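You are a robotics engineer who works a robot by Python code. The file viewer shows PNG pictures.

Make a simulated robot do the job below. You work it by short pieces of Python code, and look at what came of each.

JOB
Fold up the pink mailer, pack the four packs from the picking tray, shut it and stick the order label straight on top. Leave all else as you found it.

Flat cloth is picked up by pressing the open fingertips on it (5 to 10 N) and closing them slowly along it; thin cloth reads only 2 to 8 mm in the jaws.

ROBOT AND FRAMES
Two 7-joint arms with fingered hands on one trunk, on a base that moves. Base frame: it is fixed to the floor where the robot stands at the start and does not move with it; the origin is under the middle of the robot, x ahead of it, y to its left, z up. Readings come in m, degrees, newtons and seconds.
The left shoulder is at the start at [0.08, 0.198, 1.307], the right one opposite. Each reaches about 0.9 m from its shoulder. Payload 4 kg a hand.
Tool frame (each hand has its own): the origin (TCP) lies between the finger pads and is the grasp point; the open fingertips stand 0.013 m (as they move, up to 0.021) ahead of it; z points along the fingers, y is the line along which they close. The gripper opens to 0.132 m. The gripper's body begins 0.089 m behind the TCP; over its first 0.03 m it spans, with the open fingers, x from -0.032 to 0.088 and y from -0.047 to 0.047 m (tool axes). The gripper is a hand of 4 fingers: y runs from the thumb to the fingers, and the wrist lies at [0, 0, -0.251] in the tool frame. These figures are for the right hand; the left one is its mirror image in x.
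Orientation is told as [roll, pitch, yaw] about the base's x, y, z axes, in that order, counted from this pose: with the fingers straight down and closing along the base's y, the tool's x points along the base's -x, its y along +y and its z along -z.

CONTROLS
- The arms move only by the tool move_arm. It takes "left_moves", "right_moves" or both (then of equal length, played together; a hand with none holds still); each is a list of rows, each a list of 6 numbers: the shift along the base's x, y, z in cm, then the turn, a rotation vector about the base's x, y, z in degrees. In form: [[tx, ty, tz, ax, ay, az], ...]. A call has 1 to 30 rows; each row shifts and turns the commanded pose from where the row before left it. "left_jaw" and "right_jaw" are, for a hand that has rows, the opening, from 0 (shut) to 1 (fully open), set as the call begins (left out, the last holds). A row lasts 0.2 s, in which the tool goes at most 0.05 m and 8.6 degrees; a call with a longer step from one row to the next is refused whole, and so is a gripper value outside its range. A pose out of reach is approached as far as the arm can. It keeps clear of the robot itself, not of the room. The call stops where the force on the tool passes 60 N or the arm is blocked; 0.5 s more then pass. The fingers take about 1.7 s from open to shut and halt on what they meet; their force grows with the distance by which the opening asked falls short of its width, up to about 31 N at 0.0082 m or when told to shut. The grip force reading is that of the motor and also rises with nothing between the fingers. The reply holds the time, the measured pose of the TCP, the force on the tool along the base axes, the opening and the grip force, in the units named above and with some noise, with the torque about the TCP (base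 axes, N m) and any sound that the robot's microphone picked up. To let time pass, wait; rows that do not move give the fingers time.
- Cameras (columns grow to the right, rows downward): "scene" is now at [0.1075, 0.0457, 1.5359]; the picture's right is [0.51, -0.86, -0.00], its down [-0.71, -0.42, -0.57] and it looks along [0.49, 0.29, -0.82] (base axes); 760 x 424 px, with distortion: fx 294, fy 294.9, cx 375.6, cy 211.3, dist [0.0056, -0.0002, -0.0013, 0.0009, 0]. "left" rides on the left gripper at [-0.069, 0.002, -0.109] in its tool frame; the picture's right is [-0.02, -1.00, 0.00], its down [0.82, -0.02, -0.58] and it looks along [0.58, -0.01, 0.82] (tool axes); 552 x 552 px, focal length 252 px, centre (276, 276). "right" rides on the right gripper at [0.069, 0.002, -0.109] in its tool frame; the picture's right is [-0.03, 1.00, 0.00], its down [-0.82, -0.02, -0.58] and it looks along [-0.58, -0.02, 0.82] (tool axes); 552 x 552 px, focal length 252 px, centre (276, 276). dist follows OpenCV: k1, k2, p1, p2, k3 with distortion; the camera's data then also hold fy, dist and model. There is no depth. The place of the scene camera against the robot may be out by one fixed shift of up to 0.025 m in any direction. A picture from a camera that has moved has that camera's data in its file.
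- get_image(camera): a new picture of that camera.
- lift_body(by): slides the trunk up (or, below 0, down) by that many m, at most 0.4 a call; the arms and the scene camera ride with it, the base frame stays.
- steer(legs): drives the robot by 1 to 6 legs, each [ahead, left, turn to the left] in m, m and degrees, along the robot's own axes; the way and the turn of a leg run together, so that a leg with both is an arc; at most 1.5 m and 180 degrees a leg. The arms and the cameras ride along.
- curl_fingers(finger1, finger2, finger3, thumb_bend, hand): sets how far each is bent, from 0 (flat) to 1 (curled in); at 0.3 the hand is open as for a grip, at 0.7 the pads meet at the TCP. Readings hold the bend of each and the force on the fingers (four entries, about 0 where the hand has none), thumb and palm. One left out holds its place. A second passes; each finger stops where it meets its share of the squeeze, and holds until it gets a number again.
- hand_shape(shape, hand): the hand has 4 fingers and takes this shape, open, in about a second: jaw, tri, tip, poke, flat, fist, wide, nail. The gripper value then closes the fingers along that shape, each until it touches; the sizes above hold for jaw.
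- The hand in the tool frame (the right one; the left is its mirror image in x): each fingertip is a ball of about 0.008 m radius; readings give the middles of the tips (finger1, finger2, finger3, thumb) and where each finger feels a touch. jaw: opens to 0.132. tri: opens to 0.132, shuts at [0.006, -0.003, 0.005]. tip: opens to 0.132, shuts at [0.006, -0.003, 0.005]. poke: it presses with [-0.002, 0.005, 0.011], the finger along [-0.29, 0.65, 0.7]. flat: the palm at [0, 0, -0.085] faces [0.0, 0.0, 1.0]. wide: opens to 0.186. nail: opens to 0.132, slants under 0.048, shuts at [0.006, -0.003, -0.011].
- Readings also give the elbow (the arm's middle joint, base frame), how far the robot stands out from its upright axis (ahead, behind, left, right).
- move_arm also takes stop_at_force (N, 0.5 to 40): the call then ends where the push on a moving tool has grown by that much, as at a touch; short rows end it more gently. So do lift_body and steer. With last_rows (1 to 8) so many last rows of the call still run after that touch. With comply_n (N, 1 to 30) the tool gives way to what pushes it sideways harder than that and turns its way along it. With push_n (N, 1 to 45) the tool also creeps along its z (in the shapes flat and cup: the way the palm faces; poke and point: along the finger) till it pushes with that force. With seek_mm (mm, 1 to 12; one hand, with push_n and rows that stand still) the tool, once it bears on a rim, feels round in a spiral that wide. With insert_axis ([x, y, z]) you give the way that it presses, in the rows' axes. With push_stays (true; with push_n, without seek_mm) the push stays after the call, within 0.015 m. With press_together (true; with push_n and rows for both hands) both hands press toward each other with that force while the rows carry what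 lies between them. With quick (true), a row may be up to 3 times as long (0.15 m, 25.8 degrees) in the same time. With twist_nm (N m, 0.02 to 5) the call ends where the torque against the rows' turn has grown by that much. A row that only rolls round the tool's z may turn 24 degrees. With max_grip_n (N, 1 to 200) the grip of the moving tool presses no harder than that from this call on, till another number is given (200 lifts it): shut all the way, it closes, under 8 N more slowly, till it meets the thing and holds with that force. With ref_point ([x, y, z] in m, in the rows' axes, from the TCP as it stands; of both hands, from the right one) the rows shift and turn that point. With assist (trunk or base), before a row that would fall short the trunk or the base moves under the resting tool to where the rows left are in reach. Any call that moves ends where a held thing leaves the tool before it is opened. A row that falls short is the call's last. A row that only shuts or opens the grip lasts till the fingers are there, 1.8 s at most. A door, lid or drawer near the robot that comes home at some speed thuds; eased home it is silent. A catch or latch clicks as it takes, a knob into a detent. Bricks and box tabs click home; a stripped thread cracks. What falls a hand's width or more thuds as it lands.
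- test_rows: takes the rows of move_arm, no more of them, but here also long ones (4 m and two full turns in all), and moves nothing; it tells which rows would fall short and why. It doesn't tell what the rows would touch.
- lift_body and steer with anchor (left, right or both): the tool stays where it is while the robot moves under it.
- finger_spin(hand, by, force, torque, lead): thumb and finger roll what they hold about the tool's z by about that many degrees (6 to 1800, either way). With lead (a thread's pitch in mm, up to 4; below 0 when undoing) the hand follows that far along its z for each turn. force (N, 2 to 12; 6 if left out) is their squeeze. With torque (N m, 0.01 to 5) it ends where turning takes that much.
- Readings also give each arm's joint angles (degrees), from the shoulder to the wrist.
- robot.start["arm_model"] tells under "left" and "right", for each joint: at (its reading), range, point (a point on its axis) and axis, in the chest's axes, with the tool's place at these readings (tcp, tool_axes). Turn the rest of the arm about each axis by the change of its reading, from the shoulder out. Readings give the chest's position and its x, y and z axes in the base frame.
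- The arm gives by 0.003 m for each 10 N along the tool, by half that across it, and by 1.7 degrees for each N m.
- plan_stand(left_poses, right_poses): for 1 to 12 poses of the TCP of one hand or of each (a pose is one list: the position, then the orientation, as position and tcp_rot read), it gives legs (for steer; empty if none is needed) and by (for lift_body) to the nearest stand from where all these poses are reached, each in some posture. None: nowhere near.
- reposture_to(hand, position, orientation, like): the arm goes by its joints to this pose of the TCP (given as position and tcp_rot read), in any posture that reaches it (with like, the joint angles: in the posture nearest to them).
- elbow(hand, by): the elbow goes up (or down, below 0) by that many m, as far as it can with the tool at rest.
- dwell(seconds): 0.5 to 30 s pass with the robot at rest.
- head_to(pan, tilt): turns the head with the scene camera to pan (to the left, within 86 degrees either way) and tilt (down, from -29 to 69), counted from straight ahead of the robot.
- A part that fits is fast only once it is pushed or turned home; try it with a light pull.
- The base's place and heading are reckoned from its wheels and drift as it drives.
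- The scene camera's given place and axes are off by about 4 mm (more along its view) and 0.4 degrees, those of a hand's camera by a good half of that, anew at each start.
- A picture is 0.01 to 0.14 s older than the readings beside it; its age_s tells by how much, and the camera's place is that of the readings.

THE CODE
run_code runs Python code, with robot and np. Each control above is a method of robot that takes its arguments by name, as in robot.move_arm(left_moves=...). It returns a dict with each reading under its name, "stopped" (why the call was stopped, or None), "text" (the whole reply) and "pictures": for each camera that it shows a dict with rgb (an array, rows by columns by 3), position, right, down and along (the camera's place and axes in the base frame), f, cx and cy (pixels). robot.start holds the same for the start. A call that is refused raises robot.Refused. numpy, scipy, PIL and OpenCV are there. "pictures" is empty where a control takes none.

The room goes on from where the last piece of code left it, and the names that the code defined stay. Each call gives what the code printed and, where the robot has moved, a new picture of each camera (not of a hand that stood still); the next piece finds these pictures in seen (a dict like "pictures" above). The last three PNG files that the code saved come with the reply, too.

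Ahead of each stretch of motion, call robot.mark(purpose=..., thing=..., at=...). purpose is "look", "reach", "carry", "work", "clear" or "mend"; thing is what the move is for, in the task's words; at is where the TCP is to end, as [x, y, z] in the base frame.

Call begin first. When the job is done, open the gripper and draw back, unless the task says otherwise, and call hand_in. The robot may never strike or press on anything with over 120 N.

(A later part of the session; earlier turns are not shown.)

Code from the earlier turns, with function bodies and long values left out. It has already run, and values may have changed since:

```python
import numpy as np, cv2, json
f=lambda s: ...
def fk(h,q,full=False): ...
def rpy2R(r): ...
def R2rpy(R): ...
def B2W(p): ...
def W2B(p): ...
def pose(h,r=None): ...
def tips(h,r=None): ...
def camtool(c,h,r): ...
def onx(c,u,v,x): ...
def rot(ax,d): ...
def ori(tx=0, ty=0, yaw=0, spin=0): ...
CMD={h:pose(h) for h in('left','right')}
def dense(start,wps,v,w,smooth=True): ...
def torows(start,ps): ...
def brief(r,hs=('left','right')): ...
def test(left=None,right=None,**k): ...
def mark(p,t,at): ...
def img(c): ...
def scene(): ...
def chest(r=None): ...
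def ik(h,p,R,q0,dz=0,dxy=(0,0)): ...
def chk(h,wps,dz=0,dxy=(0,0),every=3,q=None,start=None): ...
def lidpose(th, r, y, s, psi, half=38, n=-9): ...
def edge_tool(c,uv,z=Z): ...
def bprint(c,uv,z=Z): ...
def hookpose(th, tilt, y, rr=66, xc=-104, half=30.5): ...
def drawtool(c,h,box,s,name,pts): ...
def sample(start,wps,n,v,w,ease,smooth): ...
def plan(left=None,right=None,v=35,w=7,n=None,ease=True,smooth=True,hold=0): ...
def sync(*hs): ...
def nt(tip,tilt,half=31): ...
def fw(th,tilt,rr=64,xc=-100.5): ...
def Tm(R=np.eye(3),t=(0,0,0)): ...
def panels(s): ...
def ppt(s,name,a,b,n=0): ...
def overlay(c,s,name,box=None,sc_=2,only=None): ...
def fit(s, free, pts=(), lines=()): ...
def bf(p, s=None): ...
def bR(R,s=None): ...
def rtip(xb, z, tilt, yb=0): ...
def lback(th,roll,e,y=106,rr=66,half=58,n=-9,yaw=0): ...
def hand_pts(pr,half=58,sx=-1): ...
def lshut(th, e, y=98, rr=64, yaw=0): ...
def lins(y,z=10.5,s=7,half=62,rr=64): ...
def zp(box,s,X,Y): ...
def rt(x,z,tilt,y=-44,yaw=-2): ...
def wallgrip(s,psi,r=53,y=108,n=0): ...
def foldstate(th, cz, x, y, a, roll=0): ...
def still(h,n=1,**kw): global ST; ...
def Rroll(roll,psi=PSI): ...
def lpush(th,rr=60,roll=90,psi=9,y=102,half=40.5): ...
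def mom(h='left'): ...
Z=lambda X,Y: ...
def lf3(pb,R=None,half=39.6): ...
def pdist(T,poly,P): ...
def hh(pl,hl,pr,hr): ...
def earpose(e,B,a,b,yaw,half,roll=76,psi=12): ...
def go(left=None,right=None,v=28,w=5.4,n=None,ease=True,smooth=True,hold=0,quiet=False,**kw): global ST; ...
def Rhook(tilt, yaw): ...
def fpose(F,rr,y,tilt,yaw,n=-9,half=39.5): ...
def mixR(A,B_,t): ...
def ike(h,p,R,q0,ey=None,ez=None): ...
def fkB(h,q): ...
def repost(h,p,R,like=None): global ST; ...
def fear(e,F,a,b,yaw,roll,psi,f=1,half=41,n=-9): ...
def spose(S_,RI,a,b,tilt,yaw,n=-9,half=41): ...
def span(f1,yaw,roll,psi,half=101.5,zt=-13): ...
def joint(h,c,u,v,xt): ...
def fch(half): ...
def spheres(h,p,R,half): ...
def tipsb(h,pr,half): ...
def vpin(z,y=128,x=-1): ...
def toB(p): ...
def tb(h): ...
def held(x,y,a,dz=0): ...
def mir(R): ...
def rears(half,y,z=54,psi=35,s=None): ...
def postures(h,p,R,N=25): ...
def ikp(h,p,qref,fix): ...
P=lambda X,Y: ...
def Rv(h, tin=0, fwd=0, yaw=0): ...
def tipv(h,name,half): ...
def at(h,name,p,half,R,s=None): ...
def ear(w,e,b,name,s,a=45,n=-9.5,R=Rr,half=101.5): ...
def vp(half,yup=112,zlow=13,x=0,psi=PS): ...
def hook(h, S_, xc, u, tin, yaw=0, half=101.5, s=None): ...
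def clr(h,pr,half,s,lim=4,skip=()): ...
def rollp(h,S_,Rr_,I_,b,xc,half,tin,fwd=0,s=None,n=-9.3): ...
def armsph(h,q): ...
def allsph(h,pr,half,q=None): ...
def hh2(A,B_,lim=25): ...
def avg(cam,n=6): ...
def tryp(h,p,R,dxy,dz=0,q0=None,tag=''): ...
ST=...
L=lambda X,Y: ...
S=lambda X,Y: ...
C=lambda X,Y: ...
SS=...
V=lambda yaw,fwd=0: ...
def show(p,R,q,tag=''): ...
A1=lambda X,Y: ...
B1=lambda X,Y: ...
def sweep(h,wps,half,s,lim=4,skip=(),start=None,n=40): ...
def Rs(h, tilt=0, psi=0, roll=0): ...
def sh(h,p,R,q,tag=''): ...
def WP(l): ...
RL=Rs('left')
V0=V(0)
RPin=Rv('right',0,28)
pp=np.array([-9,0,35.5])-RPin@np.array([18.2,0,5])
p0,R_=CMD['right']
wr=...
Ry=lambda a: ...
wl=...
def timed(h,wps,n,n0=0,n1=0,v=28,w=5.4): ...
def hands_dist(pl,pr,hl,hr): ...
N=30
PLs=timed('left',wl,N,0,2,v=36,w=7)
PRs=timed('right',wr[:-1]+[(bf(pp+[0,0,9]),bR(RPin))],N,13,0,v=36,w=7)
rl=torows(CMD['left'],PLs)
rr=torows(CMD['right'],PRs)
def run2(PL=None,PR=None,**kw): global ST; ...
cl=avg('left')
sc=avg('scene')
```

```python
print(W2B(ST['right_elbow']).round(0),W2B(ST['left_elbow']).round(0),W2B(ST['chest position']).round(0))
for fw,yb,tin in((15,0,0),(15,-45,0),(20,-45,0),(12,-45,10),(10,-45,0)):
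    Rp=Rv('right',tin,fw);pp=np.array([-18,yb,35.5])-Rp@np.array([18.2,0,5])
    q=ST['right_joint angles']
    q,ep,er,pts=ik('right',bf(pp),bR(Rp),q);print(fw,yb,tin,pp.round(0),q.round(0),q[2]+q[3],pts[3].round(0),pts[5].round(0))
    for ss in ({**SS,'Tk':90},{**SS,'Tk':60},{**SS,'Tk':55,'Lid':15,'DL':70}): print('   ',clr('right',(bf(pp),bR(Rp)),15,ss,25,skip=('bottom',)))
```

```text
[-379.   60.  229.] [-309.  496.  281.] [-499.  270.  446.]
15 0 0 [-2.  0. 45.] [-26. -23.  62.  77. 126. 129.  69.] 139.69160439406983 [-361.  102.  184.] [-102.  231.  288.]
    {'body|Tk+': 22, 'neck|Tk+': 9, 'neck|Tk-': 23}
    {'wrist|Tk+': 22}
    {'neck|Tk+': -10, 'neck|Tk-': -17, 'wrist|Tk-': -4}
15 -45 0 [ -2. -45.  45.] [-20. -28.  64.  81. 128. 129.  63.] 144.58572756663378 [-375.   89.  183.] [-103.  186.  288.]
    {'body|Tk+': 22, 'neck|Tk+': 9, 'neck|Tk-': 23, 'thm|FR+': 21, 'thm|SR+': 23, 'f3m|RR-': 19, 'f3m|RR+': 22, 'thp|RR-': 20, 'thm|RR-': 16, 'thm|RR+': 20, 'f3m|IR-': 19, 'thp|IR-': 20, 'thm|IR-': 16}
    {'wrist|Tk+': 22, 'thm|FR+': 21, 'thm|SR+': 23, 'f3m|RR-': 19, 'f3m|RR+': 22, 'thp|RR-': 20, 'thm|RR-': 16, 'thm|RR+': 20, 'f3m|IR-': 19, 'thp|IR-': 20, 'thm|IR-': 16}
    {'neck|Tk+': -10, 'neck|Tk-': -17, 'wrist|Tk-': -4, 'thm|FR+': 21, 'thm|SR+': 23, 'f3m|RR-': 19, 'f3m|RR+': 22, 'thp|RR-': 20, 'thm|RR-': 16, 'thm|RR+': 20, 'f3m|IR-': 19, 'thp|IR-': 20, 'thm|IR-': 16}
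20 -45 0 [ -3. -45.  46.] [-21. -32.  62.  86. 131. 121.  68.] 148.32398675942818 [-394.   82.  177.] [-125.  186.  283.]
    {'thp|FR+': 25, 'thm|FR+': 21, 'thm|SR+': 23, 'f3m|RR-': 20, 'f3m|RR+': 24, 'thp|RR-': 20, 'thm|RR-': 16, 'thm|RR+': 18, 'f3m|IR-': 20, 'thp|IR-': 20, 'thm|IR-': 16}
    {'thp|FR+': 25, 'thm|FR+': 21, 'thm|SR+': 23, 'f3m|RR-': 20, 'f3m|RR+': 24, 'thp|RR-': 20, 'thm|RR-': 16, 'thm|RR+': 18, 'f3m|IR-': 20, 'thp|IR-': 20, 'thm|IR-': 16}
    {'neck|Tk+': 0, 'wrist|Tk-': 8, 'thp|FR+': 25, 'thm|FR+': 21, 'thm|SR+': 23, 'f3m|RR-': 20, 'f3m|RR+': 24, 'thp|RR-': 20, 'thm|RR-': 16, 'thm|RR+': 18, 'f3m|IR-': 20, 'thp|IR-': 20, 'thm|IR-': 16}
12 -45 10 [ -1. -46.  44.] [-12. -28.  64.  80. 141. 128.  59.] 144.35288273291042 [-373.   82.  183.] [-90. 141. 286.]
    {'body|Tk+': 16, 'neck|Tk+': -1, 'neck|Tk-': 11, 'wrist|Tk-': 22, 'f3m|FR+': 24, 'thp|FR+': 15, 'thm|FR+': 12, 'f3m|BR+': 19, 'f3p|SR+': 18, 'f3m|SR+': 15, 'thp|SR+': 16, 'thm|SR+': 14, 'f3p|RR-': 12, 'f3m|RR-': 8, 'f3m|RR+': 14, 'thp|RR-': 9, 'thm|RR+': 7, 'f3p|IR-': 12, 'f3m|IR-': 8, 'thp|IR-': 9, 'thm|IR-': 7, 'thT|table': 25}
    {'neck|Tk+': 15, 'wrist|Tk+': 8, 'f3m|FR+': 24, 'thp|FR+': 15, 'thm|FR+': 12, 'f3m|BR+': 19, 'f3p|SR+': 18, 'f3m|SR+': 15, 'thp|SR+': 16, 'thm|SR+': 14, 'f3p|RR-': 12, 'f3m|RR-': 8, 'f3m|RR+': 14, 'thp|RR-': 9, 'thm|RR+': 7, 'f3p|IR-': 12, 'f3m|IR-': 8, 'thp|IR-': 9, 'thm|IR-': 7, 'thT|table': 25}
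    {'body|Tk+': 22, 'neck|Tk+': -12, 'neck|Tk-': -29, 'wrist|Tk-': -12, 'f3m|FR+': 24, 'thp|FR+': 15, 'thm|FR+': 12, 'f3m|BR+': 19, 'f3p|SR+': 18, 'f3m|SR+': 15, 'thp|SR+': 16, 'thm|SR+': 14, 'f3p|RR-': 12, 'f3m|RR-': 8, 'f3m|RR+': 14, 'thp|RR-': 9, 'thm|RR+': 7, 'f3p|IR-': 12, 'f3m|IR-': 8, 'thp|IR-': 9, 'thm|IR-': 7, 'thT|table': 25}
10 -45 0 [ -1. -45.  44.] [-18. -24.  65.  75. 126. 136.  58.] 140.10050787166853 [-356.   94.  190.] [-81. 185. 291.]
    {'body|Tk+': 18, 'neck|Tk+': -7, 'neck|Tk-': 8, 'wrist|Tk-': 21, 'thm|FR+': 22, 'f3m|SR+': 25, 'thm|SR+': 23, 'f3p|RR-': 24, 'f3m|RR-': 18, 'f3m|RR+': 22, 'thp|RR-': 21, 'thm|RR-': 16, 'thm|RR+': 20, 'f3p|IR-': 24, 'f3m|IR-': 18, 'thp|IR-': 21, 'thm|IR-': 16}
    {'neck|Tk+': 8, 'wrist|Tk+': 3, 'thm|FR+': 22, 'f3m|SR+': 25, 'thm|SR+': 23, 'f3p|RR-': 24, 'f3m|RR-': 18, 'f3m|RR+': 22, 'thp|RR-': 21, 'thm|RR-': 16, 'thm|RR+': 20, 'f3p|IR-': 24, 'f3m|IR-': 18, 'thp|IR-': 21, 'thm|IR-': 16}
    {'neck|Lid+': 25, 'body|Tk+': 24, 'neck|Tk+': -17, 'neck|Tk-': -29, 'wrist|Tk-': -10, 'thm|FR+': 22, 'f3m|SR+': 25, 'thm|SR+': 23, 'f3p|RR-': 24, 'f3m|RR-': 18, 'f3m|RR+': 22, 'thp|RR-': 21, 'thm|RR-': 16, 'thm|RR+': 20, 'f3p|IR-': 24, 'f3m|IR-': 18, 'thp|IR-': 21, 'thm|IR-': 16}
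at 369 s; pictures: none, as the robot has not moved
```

```python
base=np.array([-500,272,0])
def chain(h,q):
    c,A=chest();t,a,pts=fk(h,np.array(q,float),True);return np.array([W2B(c+A@x) for x in pts])
print('blocked',(chain('right',ST['right_joint angles'])-base).round(0).tolist())
print('ok left',(chain('left',[-25.3,-15,89.9,39.1,63,-152,-4.4])-base).round(0).tolist())
print('ok left',(chain('left',[14.2,-21.5,81,47.2,50.6,-135.4,45.9])-base).round(0).tolist())
print('ok right',(chain('right',[20.1,-30,84.9,67.8,126.8,144.6,14.2])-base).round(0).tolist())
def pinR(fw,yb=0,xb=-15):
    Rp=Rv('right',0,fw);return np.array([xb,yb,35.5])-Rp@np.array([18.2,0,5]),Rp
for dz,dx in((0,0),(-70,0),(0,-70),(-40,-60)):
    print('--',dz,dx)
    L_=[('right',(-10,-120,122),Rv('right',0,18),'pass'),('right',*pinR(20),'pin20'),('left',(71,85,274),Rs('left'),'tuck'),('left',(112,165,163),Rs('left',0,15),'flap0'),('left',(76,65,163),Rs('left'),'flap1'),('left',(0,32,45),Rhook(20,0),'pinL'),('left',(75,-40,280),Rhook(28,0),'close0'),('left',(-45,-40,122),Rhook(28,0),'close1')]
    for h,p,R,tag in L_:
        q0=ST[h+'_joint angles']
        q,ep,er,pts=ik(h,bf(p),bR(R),q0,dz/1000,(dx/1000,0));print(tag,q.round(0),'ERR %.0f %.0f'%(ep,er) if ep>1 or er>.5 else '','j3',(pts[2]-base-[dx,0,dz]).round(0),'j4',(pts[3]-base-[dx,0,dz]).round(0))
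```

```text
blocked [[79.0, -201.0, 546.0], [79.0, -200.0, 446.0], [-23.0, -177.0, 315.0], [120.0, -209.0, 226.0], [217.0, -231.0, 256.0], [380.0, -268.0, 380.0], [398.0, -269.0, 312.0]]
ok left [[78.0, 194.0, 547.0], [78.0, 195.0, 447.0], [39.0, 213.0, 285.0], [194.0, 140.0, 275.0], [288.0, 96.0, 282.0], [460.0, 15.0, 366.0], [459.0, 16.0, 296.0]]
ok left [[78.0, 194.0, 547.0], [78.0, 195.0, 447.0], [19.0, 180.0, 290.0], [177.0, 220.0, 236.0], [277.0, 246.0, 230.0], [470.0, 294.0, 289.0], [470.0, 295.0, 219.0]]
ok right [[79.0, -201.0, 546.0], [79.0, -200.0, 446.0], [-0.0, -171.0, 301.0], [148.0, -226.0, 234.0], [244.0, -260.0, 256.0], [408.0, -320.0, 368.0], [423.0, -320.0, 299.0]]
-- 0 0
pass [ -8. -37.  76.  88. 122. 141.  43.]  j3 [ -21. -213.  312.] j4 [ 112. -196.  205.]
pin20 [-28. -26.  61.  82. 128. 122.  74.]  j3 [  13. -235.  296.] j4 [ 124. -176.  179.]
tuck [  12.   -1.   78.   19.  138. -129.   53.]  j3 [ 76. 194. 279.] j4 [244. 229. 276.]
flap0 [  21.    4.   61.   18.  130. -120.   33.]  j3 [ 88. 199. 279.] j4 [244. 258. 239.]
flap1 [   9.    4.   61.   17.  133. -125.   36.]  j3 [ 91. 197. 279.] j4 [256. 224. 241.]
pinL [ -34.  -26.   70.   68.   28. -117.   69.]  j3 [ 16. 237. 297.] j4 [134. 157. 200.]
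close0 [ -39.   12.   75.   50.   42. -147.   87.]  j3 [104. 174. 282.] j4 [237.  67. 306.]
close1 [ -51.  -26.   74.   74.   25. -128.   87.]  j3 [ 32. 252. 296.] j4 [126. 136. 211.]
-- -70 0
pass [ -8. -39.  94.  79. 111. 155.  31.]  j3 [ -27. -214.  316.] j4 [ 129. -193.  248.]
pin20 [-28. -25.  70.  81. 117. 139.  61.]  j3 [  16. -234.  294.] j4 [ 143. -166.  201.]
tuck [  12.    1.   84.   20.  140. -129.   62.]  j3 [ 80. 195. 279.] j4 [247. 230. 300.]
flap0 [  21.   -1.   72.   20.  131. -120.   43.]  j3 [ 77. 194. 279.] j4 [236. 255. 260.]
flap1 [   9.    0.   72.   19.  134. -126.   45.]  j3 [ 79. 195. 279.] j4 [247. 222. 262.]
pinL [ -34.  -23.   75.   71.   38. -134.   77.]  j3 [ 24. 232. 292.] j4 [151. 146. 216.]
close0 [ -39.   22.   77.   42.   54. -162.   98.]  j3 [128. 155. 291.] j4 [252.  55. 355.]
close1 [ -51.  -20.   79.   74.   36. -146.   96.]  j3 [ 41. 240. 289.] j4 [144. 114. 234.]
-- 0 -70
pass [ -6. -20.  72.  73. 125. 137.  44.]  j3 [  22. -206.  288.] j4 [ 176. -190.  214.]
pin20 [-23. -12.  58.  69. 132. 118.  73.]  j3 [  47. -214.  282.] j4 [ 180. -156.  190.]
tuck [  10.   23.   56.   13.  136. -127.   48.]  j3 [144. 207. 293.] j4 [313. 237. 296.]
flap0 [  18.   30.   35.   14.  128. -116.   27.]  j3 [157. 221. 301.] j4 [316. 273. 261.]
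flap1 [   8.   32.   32.   13.  131. -123.   30.]  j3 [167. 207. 304.] j4 [332. 231. 264.]
pinL [ -29.  -12.   66.   55.   27. -111.   62.]  j3 [ 49. 211. 282.] j4 [187. 135. 215.]
close0 [ -34.   26.   63.   41.   35. -134.   75.]  j3 [140. 154. 296.] j4 [279.  60. 330.]
close1 [ -43.  -15.   72.   62.   23. -121.   77.]  j3 [ 47. 224. 284.] j4 [165. 115. 224.]
-- -40 -60
pass [ -6. -22.  80.  71. 119. 146.  38.]  j3 [  17. -207.  290.] j4 [ 178. -189.  234.]
pin20 [-24. -13.  62.  71. 126. 127.  67.]  j3 [  44. -216.  283.] j4 [ 182. -155.  200.]
tuck [  10.   20.   64.   14.  137. -127.   53.]  j3 [135. 205. 289.] j4 [303. 236. 307.]
flap0 [  18.   21.   49.   15.  129. -117.   34.]  j3 [136. 214. 290.] j4 [298. 268. 267.]
flap1 [   8.   23.   47.   14.  132. -124.   37.]  j3 [144. 204. 292.] j4 [313. 228. 270.]
pinL [ -29.  -13.   70.   58.   32. -121.   66.]  j3 [ 46. 213. 283.] j4 [187. 134. 223.]
close0 [ -35.   30.   65.   41.   41. -143.   81.]  j3 [147. 147. 301.] j4 [283.  54. 351.]
close1 [ -44.  -14.   75.   64.   28. -130.   82.]  j3 [ 50. 223. 284.] j4 [168. 108. 235.]
at 369 s; pictures: none, as the robot has not moved
```

```python
mark('mend','room for the right arm',pose('right')[0])
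r=robot.steer(legs=[[-0.07,0,0]],anchor='both');ST=r;brief(r);sync('left','right')
print(r['robot x, y, heading'])
cl=avg('left');sc=avg('scene');cr=avg('right')
overlay(cl,SS,'a.png',None,1.8);overlay(sc,SS,'b.png',(280,90,500,270),5)
```

```text
t 370.7 stopped: None
  left p [-37.5 370.7 204. ] z [-0.08 -0.81 -0.58] y [ 0.76 -0.43  0.49] F [-0.8 -0.5 -0.1] M [0.03 0.01 0.01] gap 0.0516 ff [0.0, 0.0, 0.0, 0.0, 0.0, 0.0] q [12.7, 3.6, 76.5, 29.0, 125.5, -155.6, 35.4]
  right p [-50.3   1.8 135.2] z [ 0.26 -0.02 -0.97] y [ 0.02  1.   -0.01] F [ 0.7 -0.4  0.2] M [-0.02 -0.    0.03] gap 0.075 ff [0.0, 0.0, 0.1, 0.1, 0.1, 0.0] q [10.4, -19.2, 78.3, 66.5, 125.9, 142.8, 25.6]
  > stops so far: 2
[-0.1578, 0.4546, 19.2]
at 371 s; pictures: scene, a.png, b.png
```

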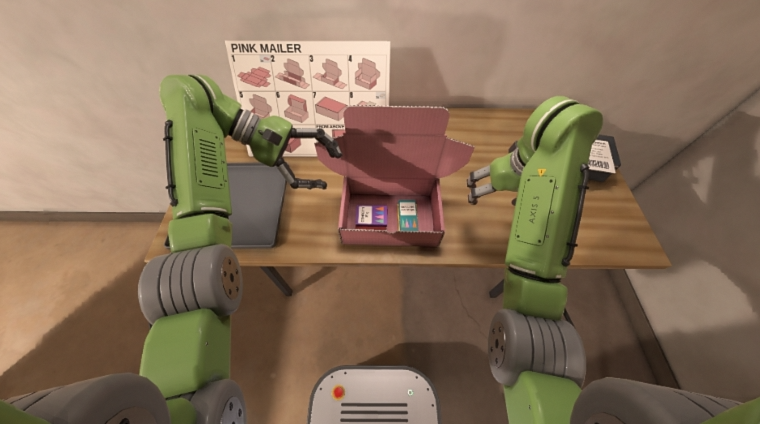

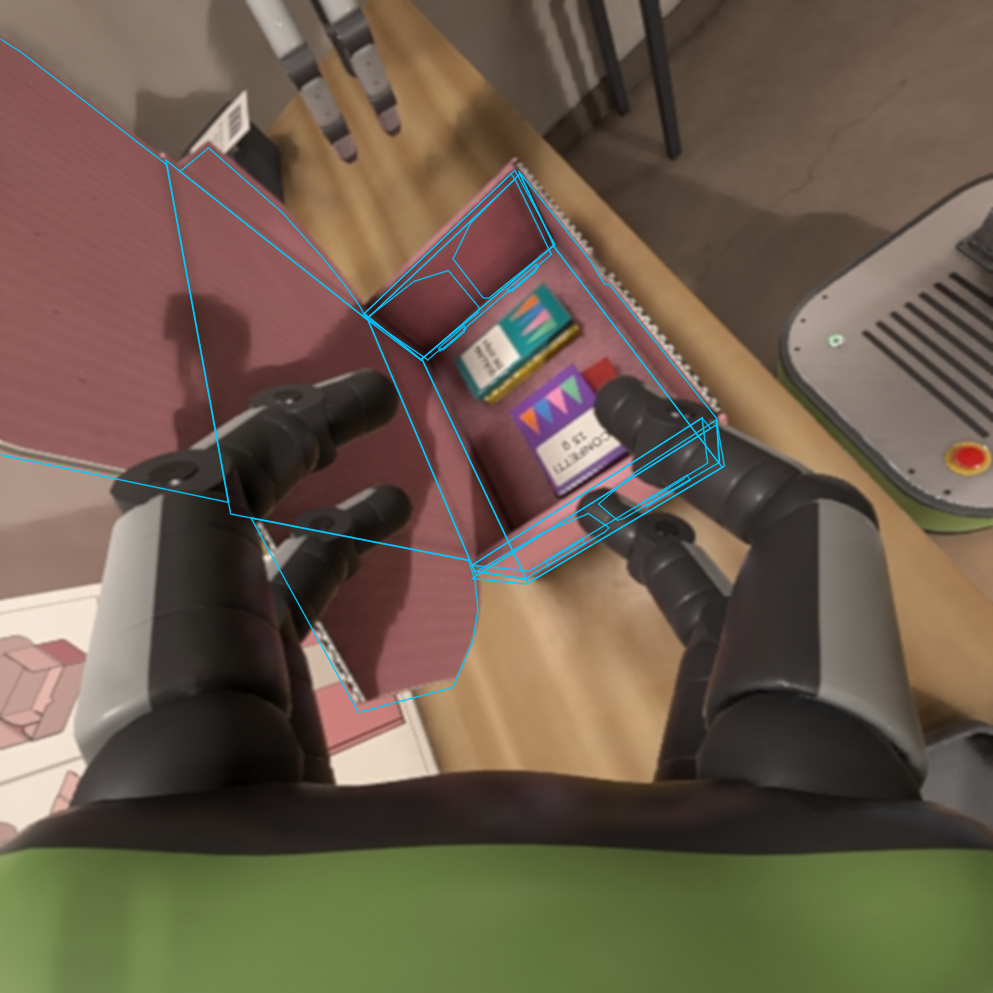

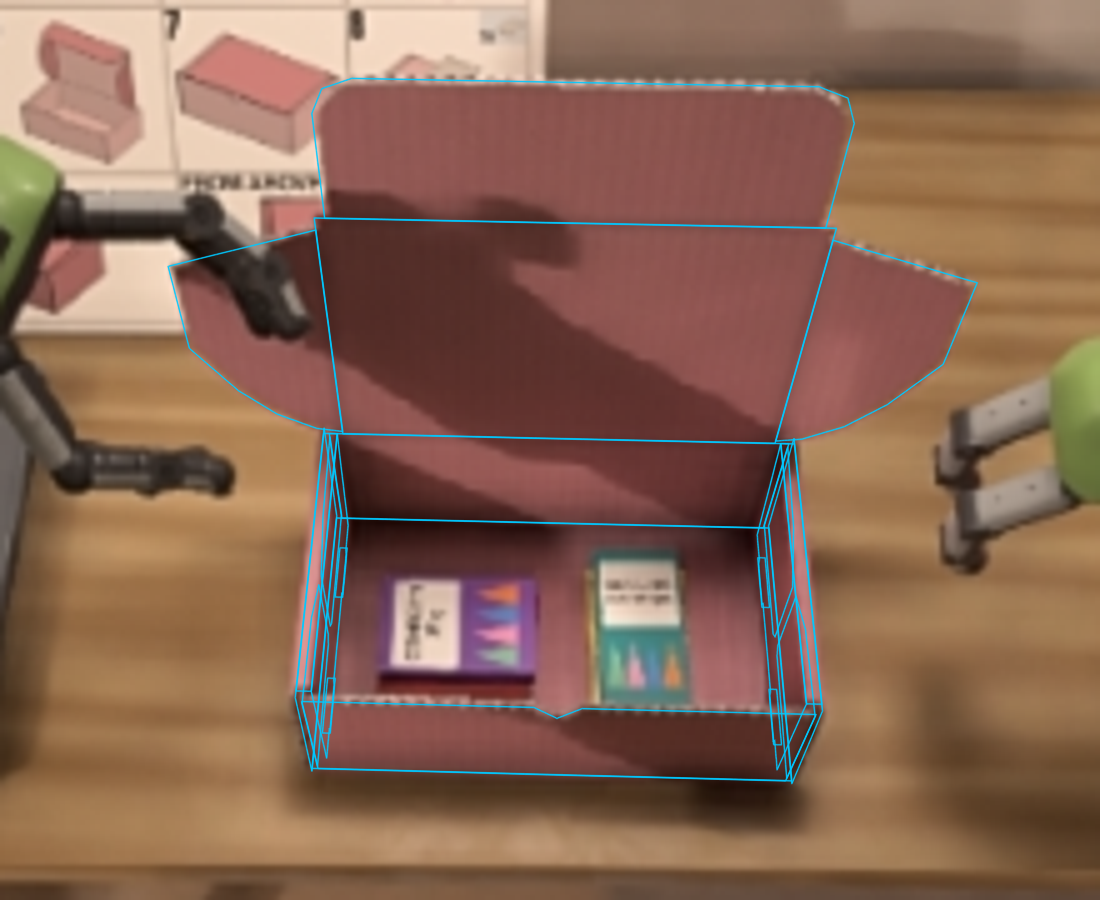

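```python
pp,RPin=pinR(22,0,-13)
wr=WP([((-8,-130,124),Rv('right',0,18)),((-2,-40,118),Rv('right',0,21)),(pp+[-2,-3,45],RPin),(pp+[0,0,8],RPin)])
wl=WP([((28,158,258),Rs('left',8,10)),((70,136,274),Rs('left',0,2))])
print(sweep('right',wr,46,SS,10),sweep('left',wl,34,SS,10))
t=test(left=wl,right=wr,v=30,w=6)
if 'every row' in t['text']:
    mark('reach','mailer tuck flap',wl[-1][0])
    r=go(left=wl,right=wr,v=30,w=6,left_jaw=40/186)
    cl=avg('left');sc=avg('scene');cr=avg('right')
    overlay(cl,SS,'a.png',None,1.8);tb('right')
```

```text
{} {}
13 rows: every row is in reach
left fingertips at the last pose, as now bent (base frame): [[0.418, 0.746, 1.092], [0.418, 0.746, 1.056], [0.355, 0.723, 1.056], [0.354, 0.723, 1.092]]
right fingertips at the last pose, as now bent (base frame): [[0.332, 0.628, 0.845], [0.364, 0.638, 0.857], [0.391, 0.552, 0.858], [0.358, 0.541, 0.844]]
t 374.4 stopped: None
  left p [ 37.8 361.1 273.4] z [ 0.01 -1.    0.  ] y [ 1.    0.01 -0.  ] F [-0.9  1.5  0.2] M [-0.03  0.    0.01] gap 0.0402 ff [0.0, 0.0, 0.0, 0.0, 0.1, 0.1] q [15.4, 22.9, 57.7, 10.8, 139.1, -132.6, 50.1]
  right p [-36.  227.8  55. ] z [ 0.37 -0.01 -0.93] y [ 0.02  1.   -0.  ] F [-0.3  0.6 -0.3] M [ 0.03  0.01 -0.03] gap 0.075 ff [0.0, 0.1, 0.0, 0.0, 0.0, 0.1] q [-23.7, -11.4, 52.7, 75.9, 129.9, 119.8, 71.5]
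  > left joints allow a turn about the tool's z of: [230.0, -120.0]
  > right joints allow a turn about the tool's z of: [100.0, -250.0]
  > stops so far: 2
  f1 [-16.1  43.4  43.3] None
  f2 [17.3 43.6 55.8] None
  f3 [ 16.9 -45.6  56.9] None
  th [-16.5 -47.3  43.9] None
at 374 s; pictures: scene, right, left, a.png
```

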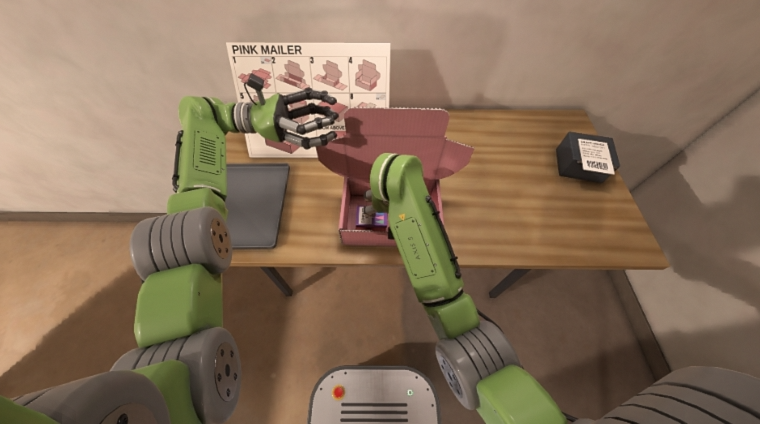

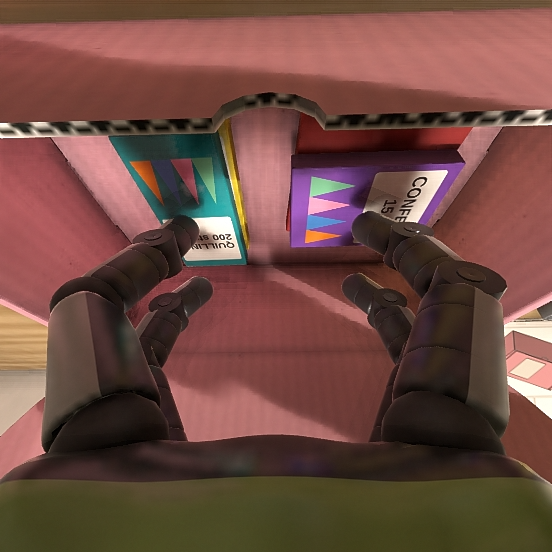

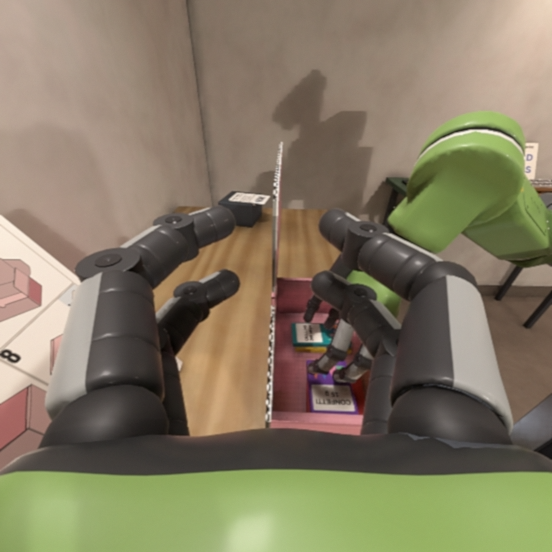

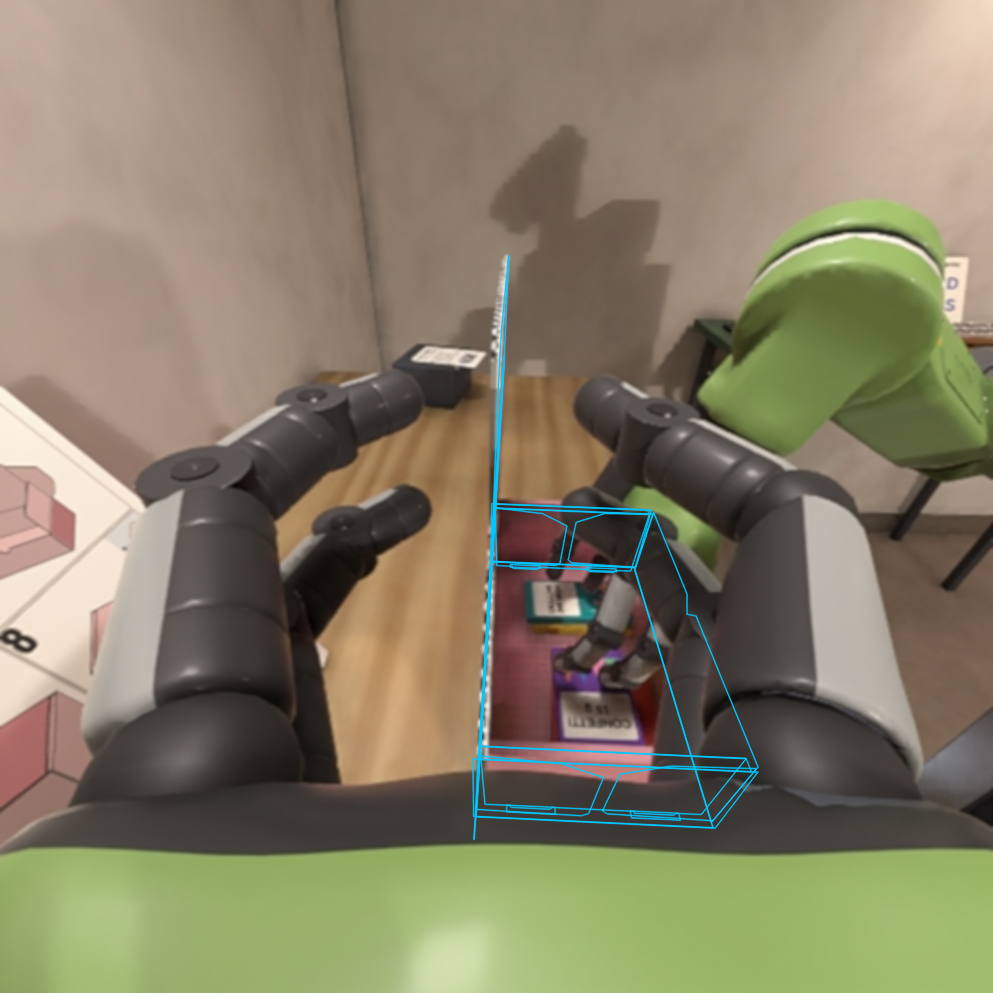

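```python
Pn=panels(SS);cre=toB((Pn['Tk'][0]@[0,85,0,1])[:3]);print('crease',cre.round(1))
mark('reach','mailer tuck flap',bf((cre[0]+0.5,88,cre[2]+45)))
r=go(left=WP([((cre[0]+0.5,88,cre[2]+45),Rs('left'))]),right=WP([(pp+[0,0,-5.5],RPin)]),n=7,hold=1)
tb('right')
r=go(left=[CMD['left']],n=1,hold=4,left_jaw=0,max_grip_n=22)
tb('left')
```

```text
crease [ 71.   85.  228.9]
t 376.3 stopped: None
  left p [ 37.6 312.5 273. ] z [-0.02 -1.    0.  ] y [ 1.   -0.02 -0.  ] F [ 0.5  0.6 -1. ] M [ 0.   -0.02  0.03] gap 0.0402 ff [0.0, 0.0, 0.0, 0.0, 0.1, 0.0] q [10.2, 22.0, 57.5, 12.6, 135.5, -126.9, 47.2]
  right p [-33.  229.1  45.9] z [ 0.37 -0.   -0.93] y [0.02 1.   0.01] F [ 0.3 -0.6  5.5] M [0.29 0.08 0.02] gap 0.0746 ff [6.0, 0.1, 0.1, 0.0, 0.0, 0.0] q [-23.4, -11.2, 50.9, 76.1, 131.7, 117.5, 72.9]
  > right_touch: [[0.0225, 0.0475, 0.0145], -, -, -]
  > left joints allow a turn about the tool's z of: [230.0, -130.0]
  > right joints allow a turn about the tool's z of: [100.0, -260.0]
  > stops so far: 2
  f1 [-13.1  44.9  34.7] [-13.7  48.   24.4]
  f2 [20.4 44.9 47.1] None
  f3 [ 19.8 -44.3  47.3] None
  th [-13.7 -45.8  34.4] None
t 379.5 stopped: None
  left p [ 37.6 312.9 273.3] z [-0.02 -1.    0.  ] y [ 1.   -0.02 -0.  ] F [ 0.5 -0.8  0.3] M [0.04 0.01 0.03] gap 0.0 ff [19.1, 19.8, 20.6, 0.1, 18.5, 0.0] q [10.3, 22.0, 57.6, 12.6, 135.6, -127.0, 47.4]
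  > left_mean force: [0.04, -0.35, -0.05]
  > left_touch: [[-0.0179, 0.0006, 0.004], [0.0178, 0.0021, 0.0046], [0.0182, -0.0011, 0.0058], [-0.0181, -0.0023, 0.0038]]
  > right_mean force: [0.16, -1.01, 6.45]
  > right_touch: [[0.0236, 0.0483, 0.0144], -, -, -]
  > left joints allow a turn about the tool's z of: [230.0, -130.0]
  > stops so far: 2
  f1 [ 76.2  81.5 291.2] [ 70.9  82.  291.2]
  f2 [ 76.4  81.4 255.1] [ 72.3  81.4 255.5]
  f3 [ 64.4  81.1 255. ] [ 69.1  80.2 255.1]
  th [ 64.8  82.7 291.5] [ 68.   82.2 291.4]
at 380 s; pictures: scene, right, left
```

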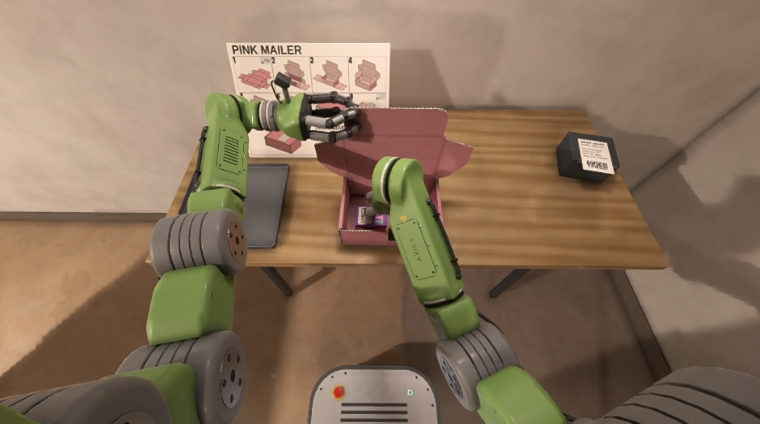

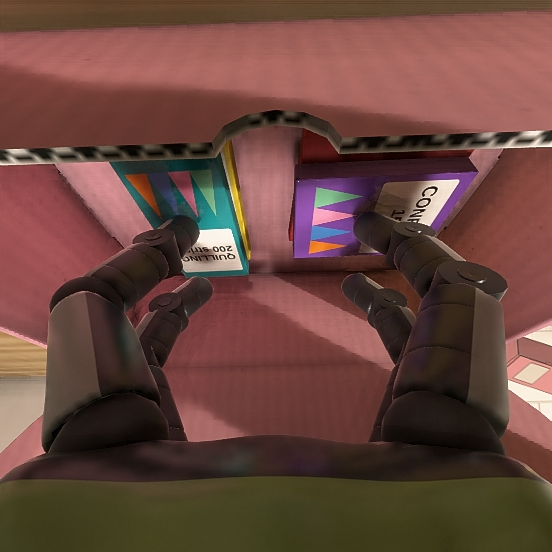

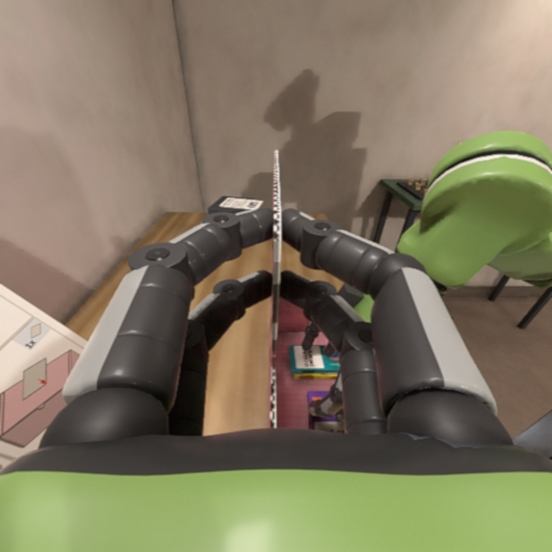

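```python
pT0=toB(CMD['left'][0]);pv=np.array([71,88,229.3])
def tkp(a): return (pv+Ry(a)@(pT0-pv),Rs('left',0,0,a))
print(sweep('left',WP([tkp(a) for a in range(15,111,15)]),9.5,SS,10,skip=('Tk',)))
mark('work','mailer tuck flap',bf(tkp(108)[0]))
r=go(right=WP([(pp+[0,0,-10],RPin)]),n=2)
r=go(left=WP([tkp(a) for a in(15,30,45,60)]),w=6.5,hold=2,stop_at_force=None) if False else go(left=WP([tkp(a) for a in(15,30,45,60)]),w=6.5,hold=2)
tb('left');brief(r,('right',))
```

```text
{'body|DL+': 4, 'f3p|DL+': 6, 'f3m|DL+': 6, 'f3m|Lid+': 9}
t 380.2 stopped: None
  right p [-32.7 228.7  45.6] z [ 0.38  0.   -0.93] y [0.02 1.   0.01] F [-0.1 -0.9 13.2] M [0.44 0.18 0.  ] gap 0.0753 ff [11.0, 0.1, 0.0, 0.0, 1.8, 0.0] q [-23.1, -11.2, 50.7, 76.4, 132.4, 117.0, 73.1]
  > left_touch: [[-0.0184, 0.0012, 0.0042], [0.0185, 0.0024, 0.005], [0.0184, -0.0012, 0.005], [-0.0176, -0.0015, 0.0038]]
  > right_touch: [[0.0226, 0.0484, 0.014], -, -, [0.0232, -0.0498, 0.0133]]
  > right joints allow a turn about the tool's z of: [100.0, -260.0]
  > stops so far: 2
t 383.2 stopped: None
  left p [ -3.1 314.6 252.7] z [-0.03 -1.   -0.  ] y [ 0.5  -0.01  0.86] F [-1.9 -1.3  2.1] M [0.03 0.26 0.02] gap 0.0 ff [22.5, 20.1, 24.6, 0.0, 17.2, 0.0] q [11.1, 9.9, 55.8, 32.2, 137.7, -128.4, -5.9]
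  > left_mean force: [-1.36, -1.78, 2.02]
  > left_touch: [[-0.019, 0.0023, 0.0052], [0.0176, 0.0001, 0.0048], [0.0194, -0.003, 0.0047], [-0.0177, -0.0013, 0.0039]]
  > right_mean force: [-0.34, -0.18, 11.64]
  > right_touch: [[0.023, 0.048, 0.0136], -, -, [0.0225, -0.05, 0.0125]]
  > left joints allow a turn about the tool's z of: [170.0, -190.0]
  > stops so far: 2
  f1 [ 17.7  81.4 267.7] [ 14.3  81.4 264.3]
  f2 [ 47.2  81.3 247.6] [ 44.8  81.9 243.9]
  f3 [ 42.   81.8 237.7] [ 44.8  82.  240.3]
  th [ 11.1  83.3 257.1] [ 13.6  82.7 260.5]
t 383.2 stopped: None
  right p [-32.4 228.6  44.9] z [ 0.38  0.01 -0.93] y [0.02 1.   0.02] F [-0.4 -0.3 11.1] M [0.37 0.17 0.06] gap 0.0752 ff [9.7, 0.0, 0.1, 0.0, 2.1, 0.0] q [-23.0, -11.1, 50.4, 76.4, 132.7, 116.6, 73.3]
  > left_mean force: [-1.36, -1.78, 2.02]
  > left_touch: [[-0.019, 0.0023, 0.0052], [0.0176, 0.0001, 0.0048], [0.0194, -0.003, 0.0047], [-0.0177, -0.0013, 0.0039]]
  > right_mean force: [-0.34, -0.18, 11.64]
  > right_touch: [[0.023, 0.048, 0.0136], -, -, [0.0225, -0.05, 0.0125]]
  > left joints allow a turn about the tool's z of: [170.0, -190.0]
  > stops so far: 2
at 383 s; pictures: scene, left
```

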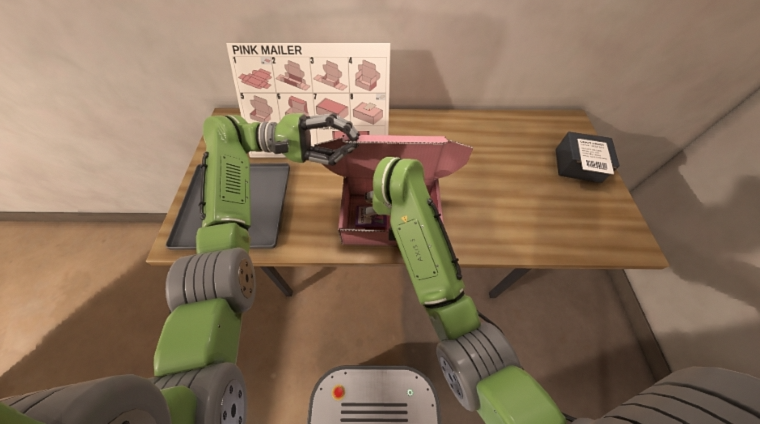

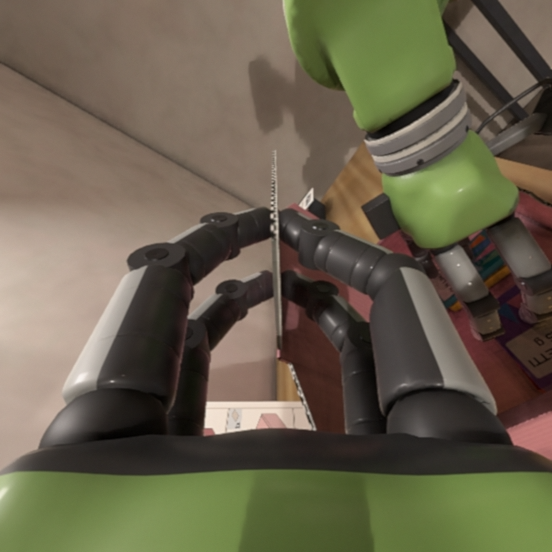

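```python
r=go(left=WP([tkp(a) for a in(75,90,109)]),w=6.5,hold=2)
tb('left');print(ST['right_mean force'])
cl=avg('left');overlay(cl,{**SS,'Tk':108},'a.png',None,1.8)
```

```text
t 385.7 stopped: None
  left p [ -6.1 313.8 216.5] z [-0.02 -1.    0.  ] y [-0.32  0.01  0.95] F [-0.7 -1.4  0.5] M [0.04 0.21 0.02] gap 0.0 ff [21.8, 19.8, 24.0, 0.0, 17.7, 0.1] q [11.2, 11.4, 44.2, 40.3, 137.5, -128.6, -56.6]
  > left_mean force: [-0.46, -1.65, 0.07]
  > left_touch: [[-0.019, 0.0022, 0.0051], [0.0183, 0.0004, 0.0051], [0.0185, -0.003, 0.0047], [-0.0184, -0.0013, 0.0042]]
  > right_mean force: [-0.16, 0.32, 11.62]
  > right_touch: [[0.0232, 0.0469, 0.014], -, -, [0.0225, -0.0503, 0.0121]]
  > left joints allow a turn about the tool's z of: [120.0, -240.0]
  > stops so far: 2
  f1 [  7.4  80.5 217.4] [  7.8  80.6 212.4]
  f2 [ 41.9  80.4 226.5] [ 43.7  80.7 222.8]
  f3 [ 46.   80.9 216.1] [ 45.   81.1 219.7]
  th [ 11.1  82.4 205.4] [  9.5  81.5 209.3]
[-0.16, 0.32, 11.62]
at 386 s; pictures: scene, left, a.png
```

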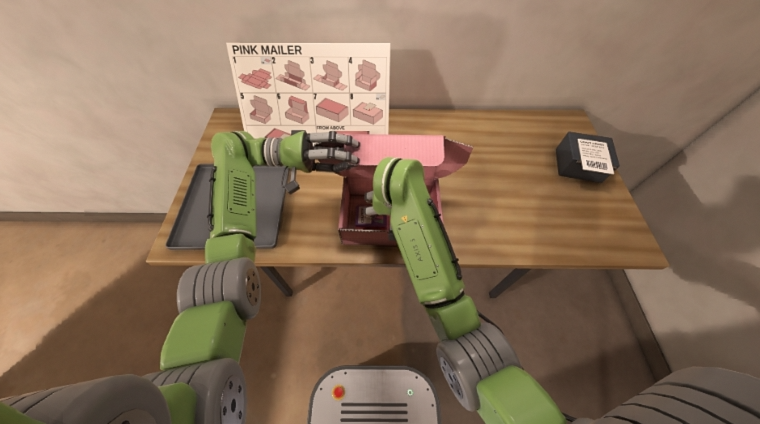

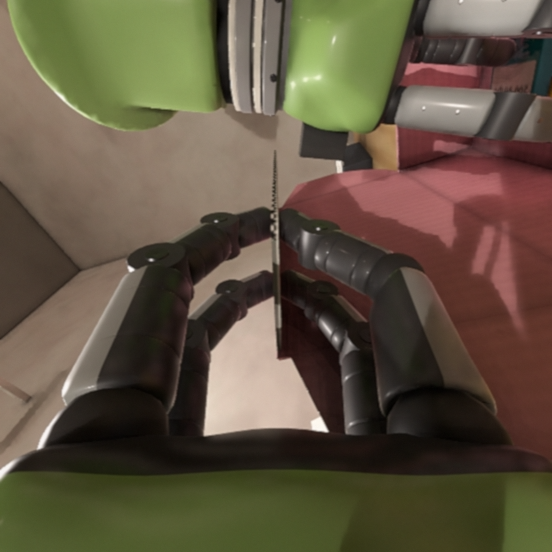

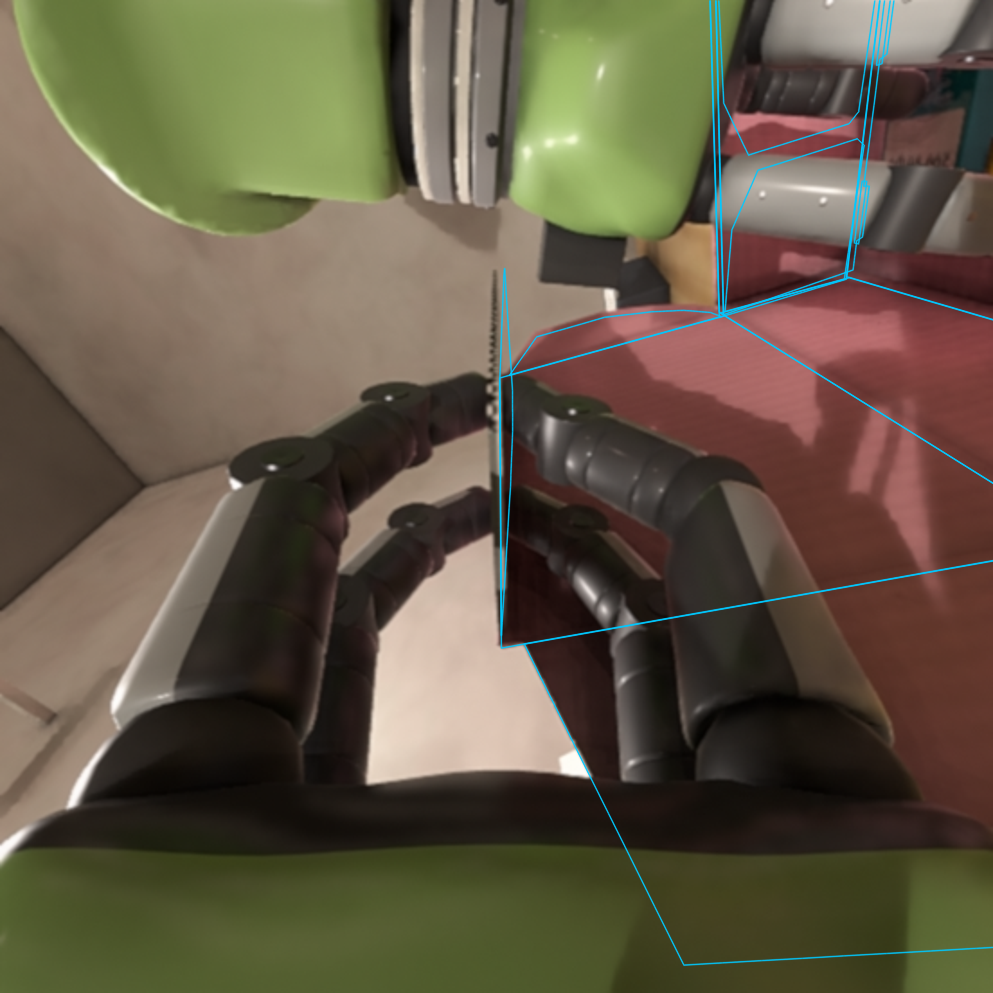

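```python
HF=34.
def flp(h,u,v,psi=0,half=HF,z=163,hx=73.5,ref='front'):
    sy=1 if h=='left' else -1;R=Rs(h,0,psi)
    tip=np.array([hx-u,sy*(110.5-v),z])
    return tip-R@np.array([0,-half if ref=='front' else 0,5]),R
S55={**SS,'Tk':55}
mark('clear','mailer tuck flap',bf((45,135,258)))
r=go(left=WP([tkp(a) for a in(90,75,58)]),w=8,hold=0)
pa=tkp(58)[0]
wl=WP([(pa+[2,22,1],Rs('left',0,0,55)),(pa+[22,58,4],Rs('left',0,4,40)),((118,170,245),Rs('left',0,10,15)),(flp('left',-30,-60,12,z=195)),flp('left',-24,-58,12)])
print(sweep('left',wl[1:],HF,S55,8,start=wl[0]));q=chk('left',wl,every=3)
```

```text
t 387.8 stopped: None
  left p [ -1.2 314.9 253.2] z [-0.02 -1.    0.  ] y [ 0.53 -0.01  0.85] F [ 0.  -1.4 -0.1] M [0.06 0.13 0.02] gap 0.0 ff [20.2, 20.5, 23.1, 0.0, 19.2, 0.1] q [11.1, 10.3, 54.2, 34.0, 137.8, -128.3, -3.7]
  > left_touch: [[-0.0187, 0.002, 0.0048], [0.018, 0.0005, 0.005], [0.0196, -0.0018, 0.0053], [-0.0184, -0.0013, 0.0037]]
  > right_touch: [[0.0227, 0.0468, 0.0136], -, -, [0.0209, -0.0503, 0.0128]]
  > left joints allow a turn about the tool's z of: [170.0, -180.0]
  > stops so far: 2
{'f3T|DL+': 5, 'f3d|DL+': 5, 'f3T|DL-': 5, 'f3d|DL-': 1, 'f3m|DL+': 7, 'f3m|DL-': 4, 'thd|DL-': 2, 'thm|DL-': 4}
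0 [  4. 339. 254.] [  14.   14.   52.   30.  141. -133.    1.]  elb [-288.  517.  254.] wr [ 10. 591. 254.]
3 [ 29. 376. 257.] [  17.   20.   49.   23.  142. -133.   14.]  elb [-273.  536.  269.] wr [ 19. 627. 245.]
6 [ 75. 391. 250.] [  18.   33.   39.   15.  137. -127.   21.]  elb [-242.  548.  292.] wr [ 46. 640. 237.]
9 [104. 406. 210.] [  19.   47.   21.    9.  131. -122.   26.]  elb [-214.  561.  308.] wr [ 60. 654. 207.]
11 [ 99. 406. 163.] [  19.   55.    4.   12.  129. -121.   22.]  elb [-207.  564.  298.] wr [ 54. 653. 163.]
at 388 s; pictures: scene, left
```

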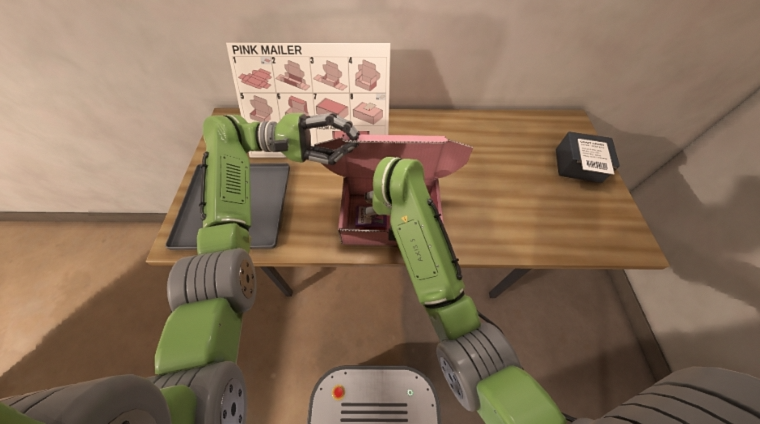

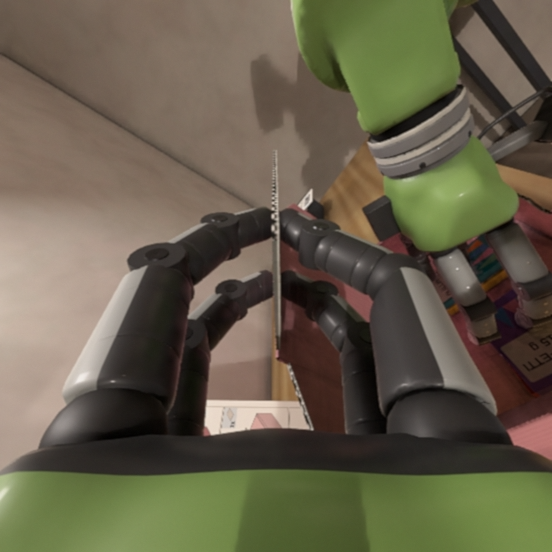

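```python
pa=tkp(46)[0]
wl=WP([(pa+[0,3,0],Rs('left',0,0,46)),(pa+[3,30,1],Rs('left',0,0,42)),(pa+[24,60,2],Rs('left',0,4,30)),((122,170,252),Rs('left',0,10,12)),(flp('left',-33,-59,12,z=200)),flp('left',-28,-57,12)])
print(sweep('left',wl[2:],HF,{**SS,'Tk':45},8,start=wl[1]))
t=test(left=wl,v=22,w=6)
if 'every row' in t['text']:
    mark('reach','mailer left dust flap',wl[-1][0])
    r=go(left=wl,v=22,w=6,left_jaw=52/186)
    cl=avg('left');sc=avg('scene');overlay(cl,{**SS,'Tk':45},'a.png',None,1.8);overlay(sc,{**SS,'Tk':45},'b.png',(280,90,500,270),5);tb('left')
```

```text
{'f3d|DL-': 4, 'f3m|DL-': 5, 'thm|DL-': 6, 'thd|DL-': 5}
15 rows: every row is in reach
left fingertips at the last pose, as now bent (base frame): [[0.44, 0.799, 0.981], [0.438, 0.798, 0.945], [0.428, 0.792, 0.945], [0.428, 0.793, 0.981]]
t 391.9 stopped: None
  left p [102.1 403.6 163.4] z [ 0.18 -0.98 -0.  ] y [0.98 0.18 0.  ] F [0.5 0.2 0.3] M [ 0.03 -0.02 -0.02] gap 0.0525 ff [0.0, 0.1, 0.1, 0.1, 0.1, 0.0] q [18.4, 52.4, 6.4, 13.7, 128.8, -120.9, 23.6]
  > right_touch: [[0.0226, 0.0466, 0.0139], -, -, -]
  > left joints allow a turn about the tool's z of: [200.0, -150.0]
  > stops so far: 2
  f1 [166.4 180.9 181.3] None
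  f2 [167.7 180.1 145.5] None
  f3 [100.  166.9 144.1] None
  th [ 99.5 166.2 181.4] None
at 392 s; pictures: scene, left, a.png, b.png
```

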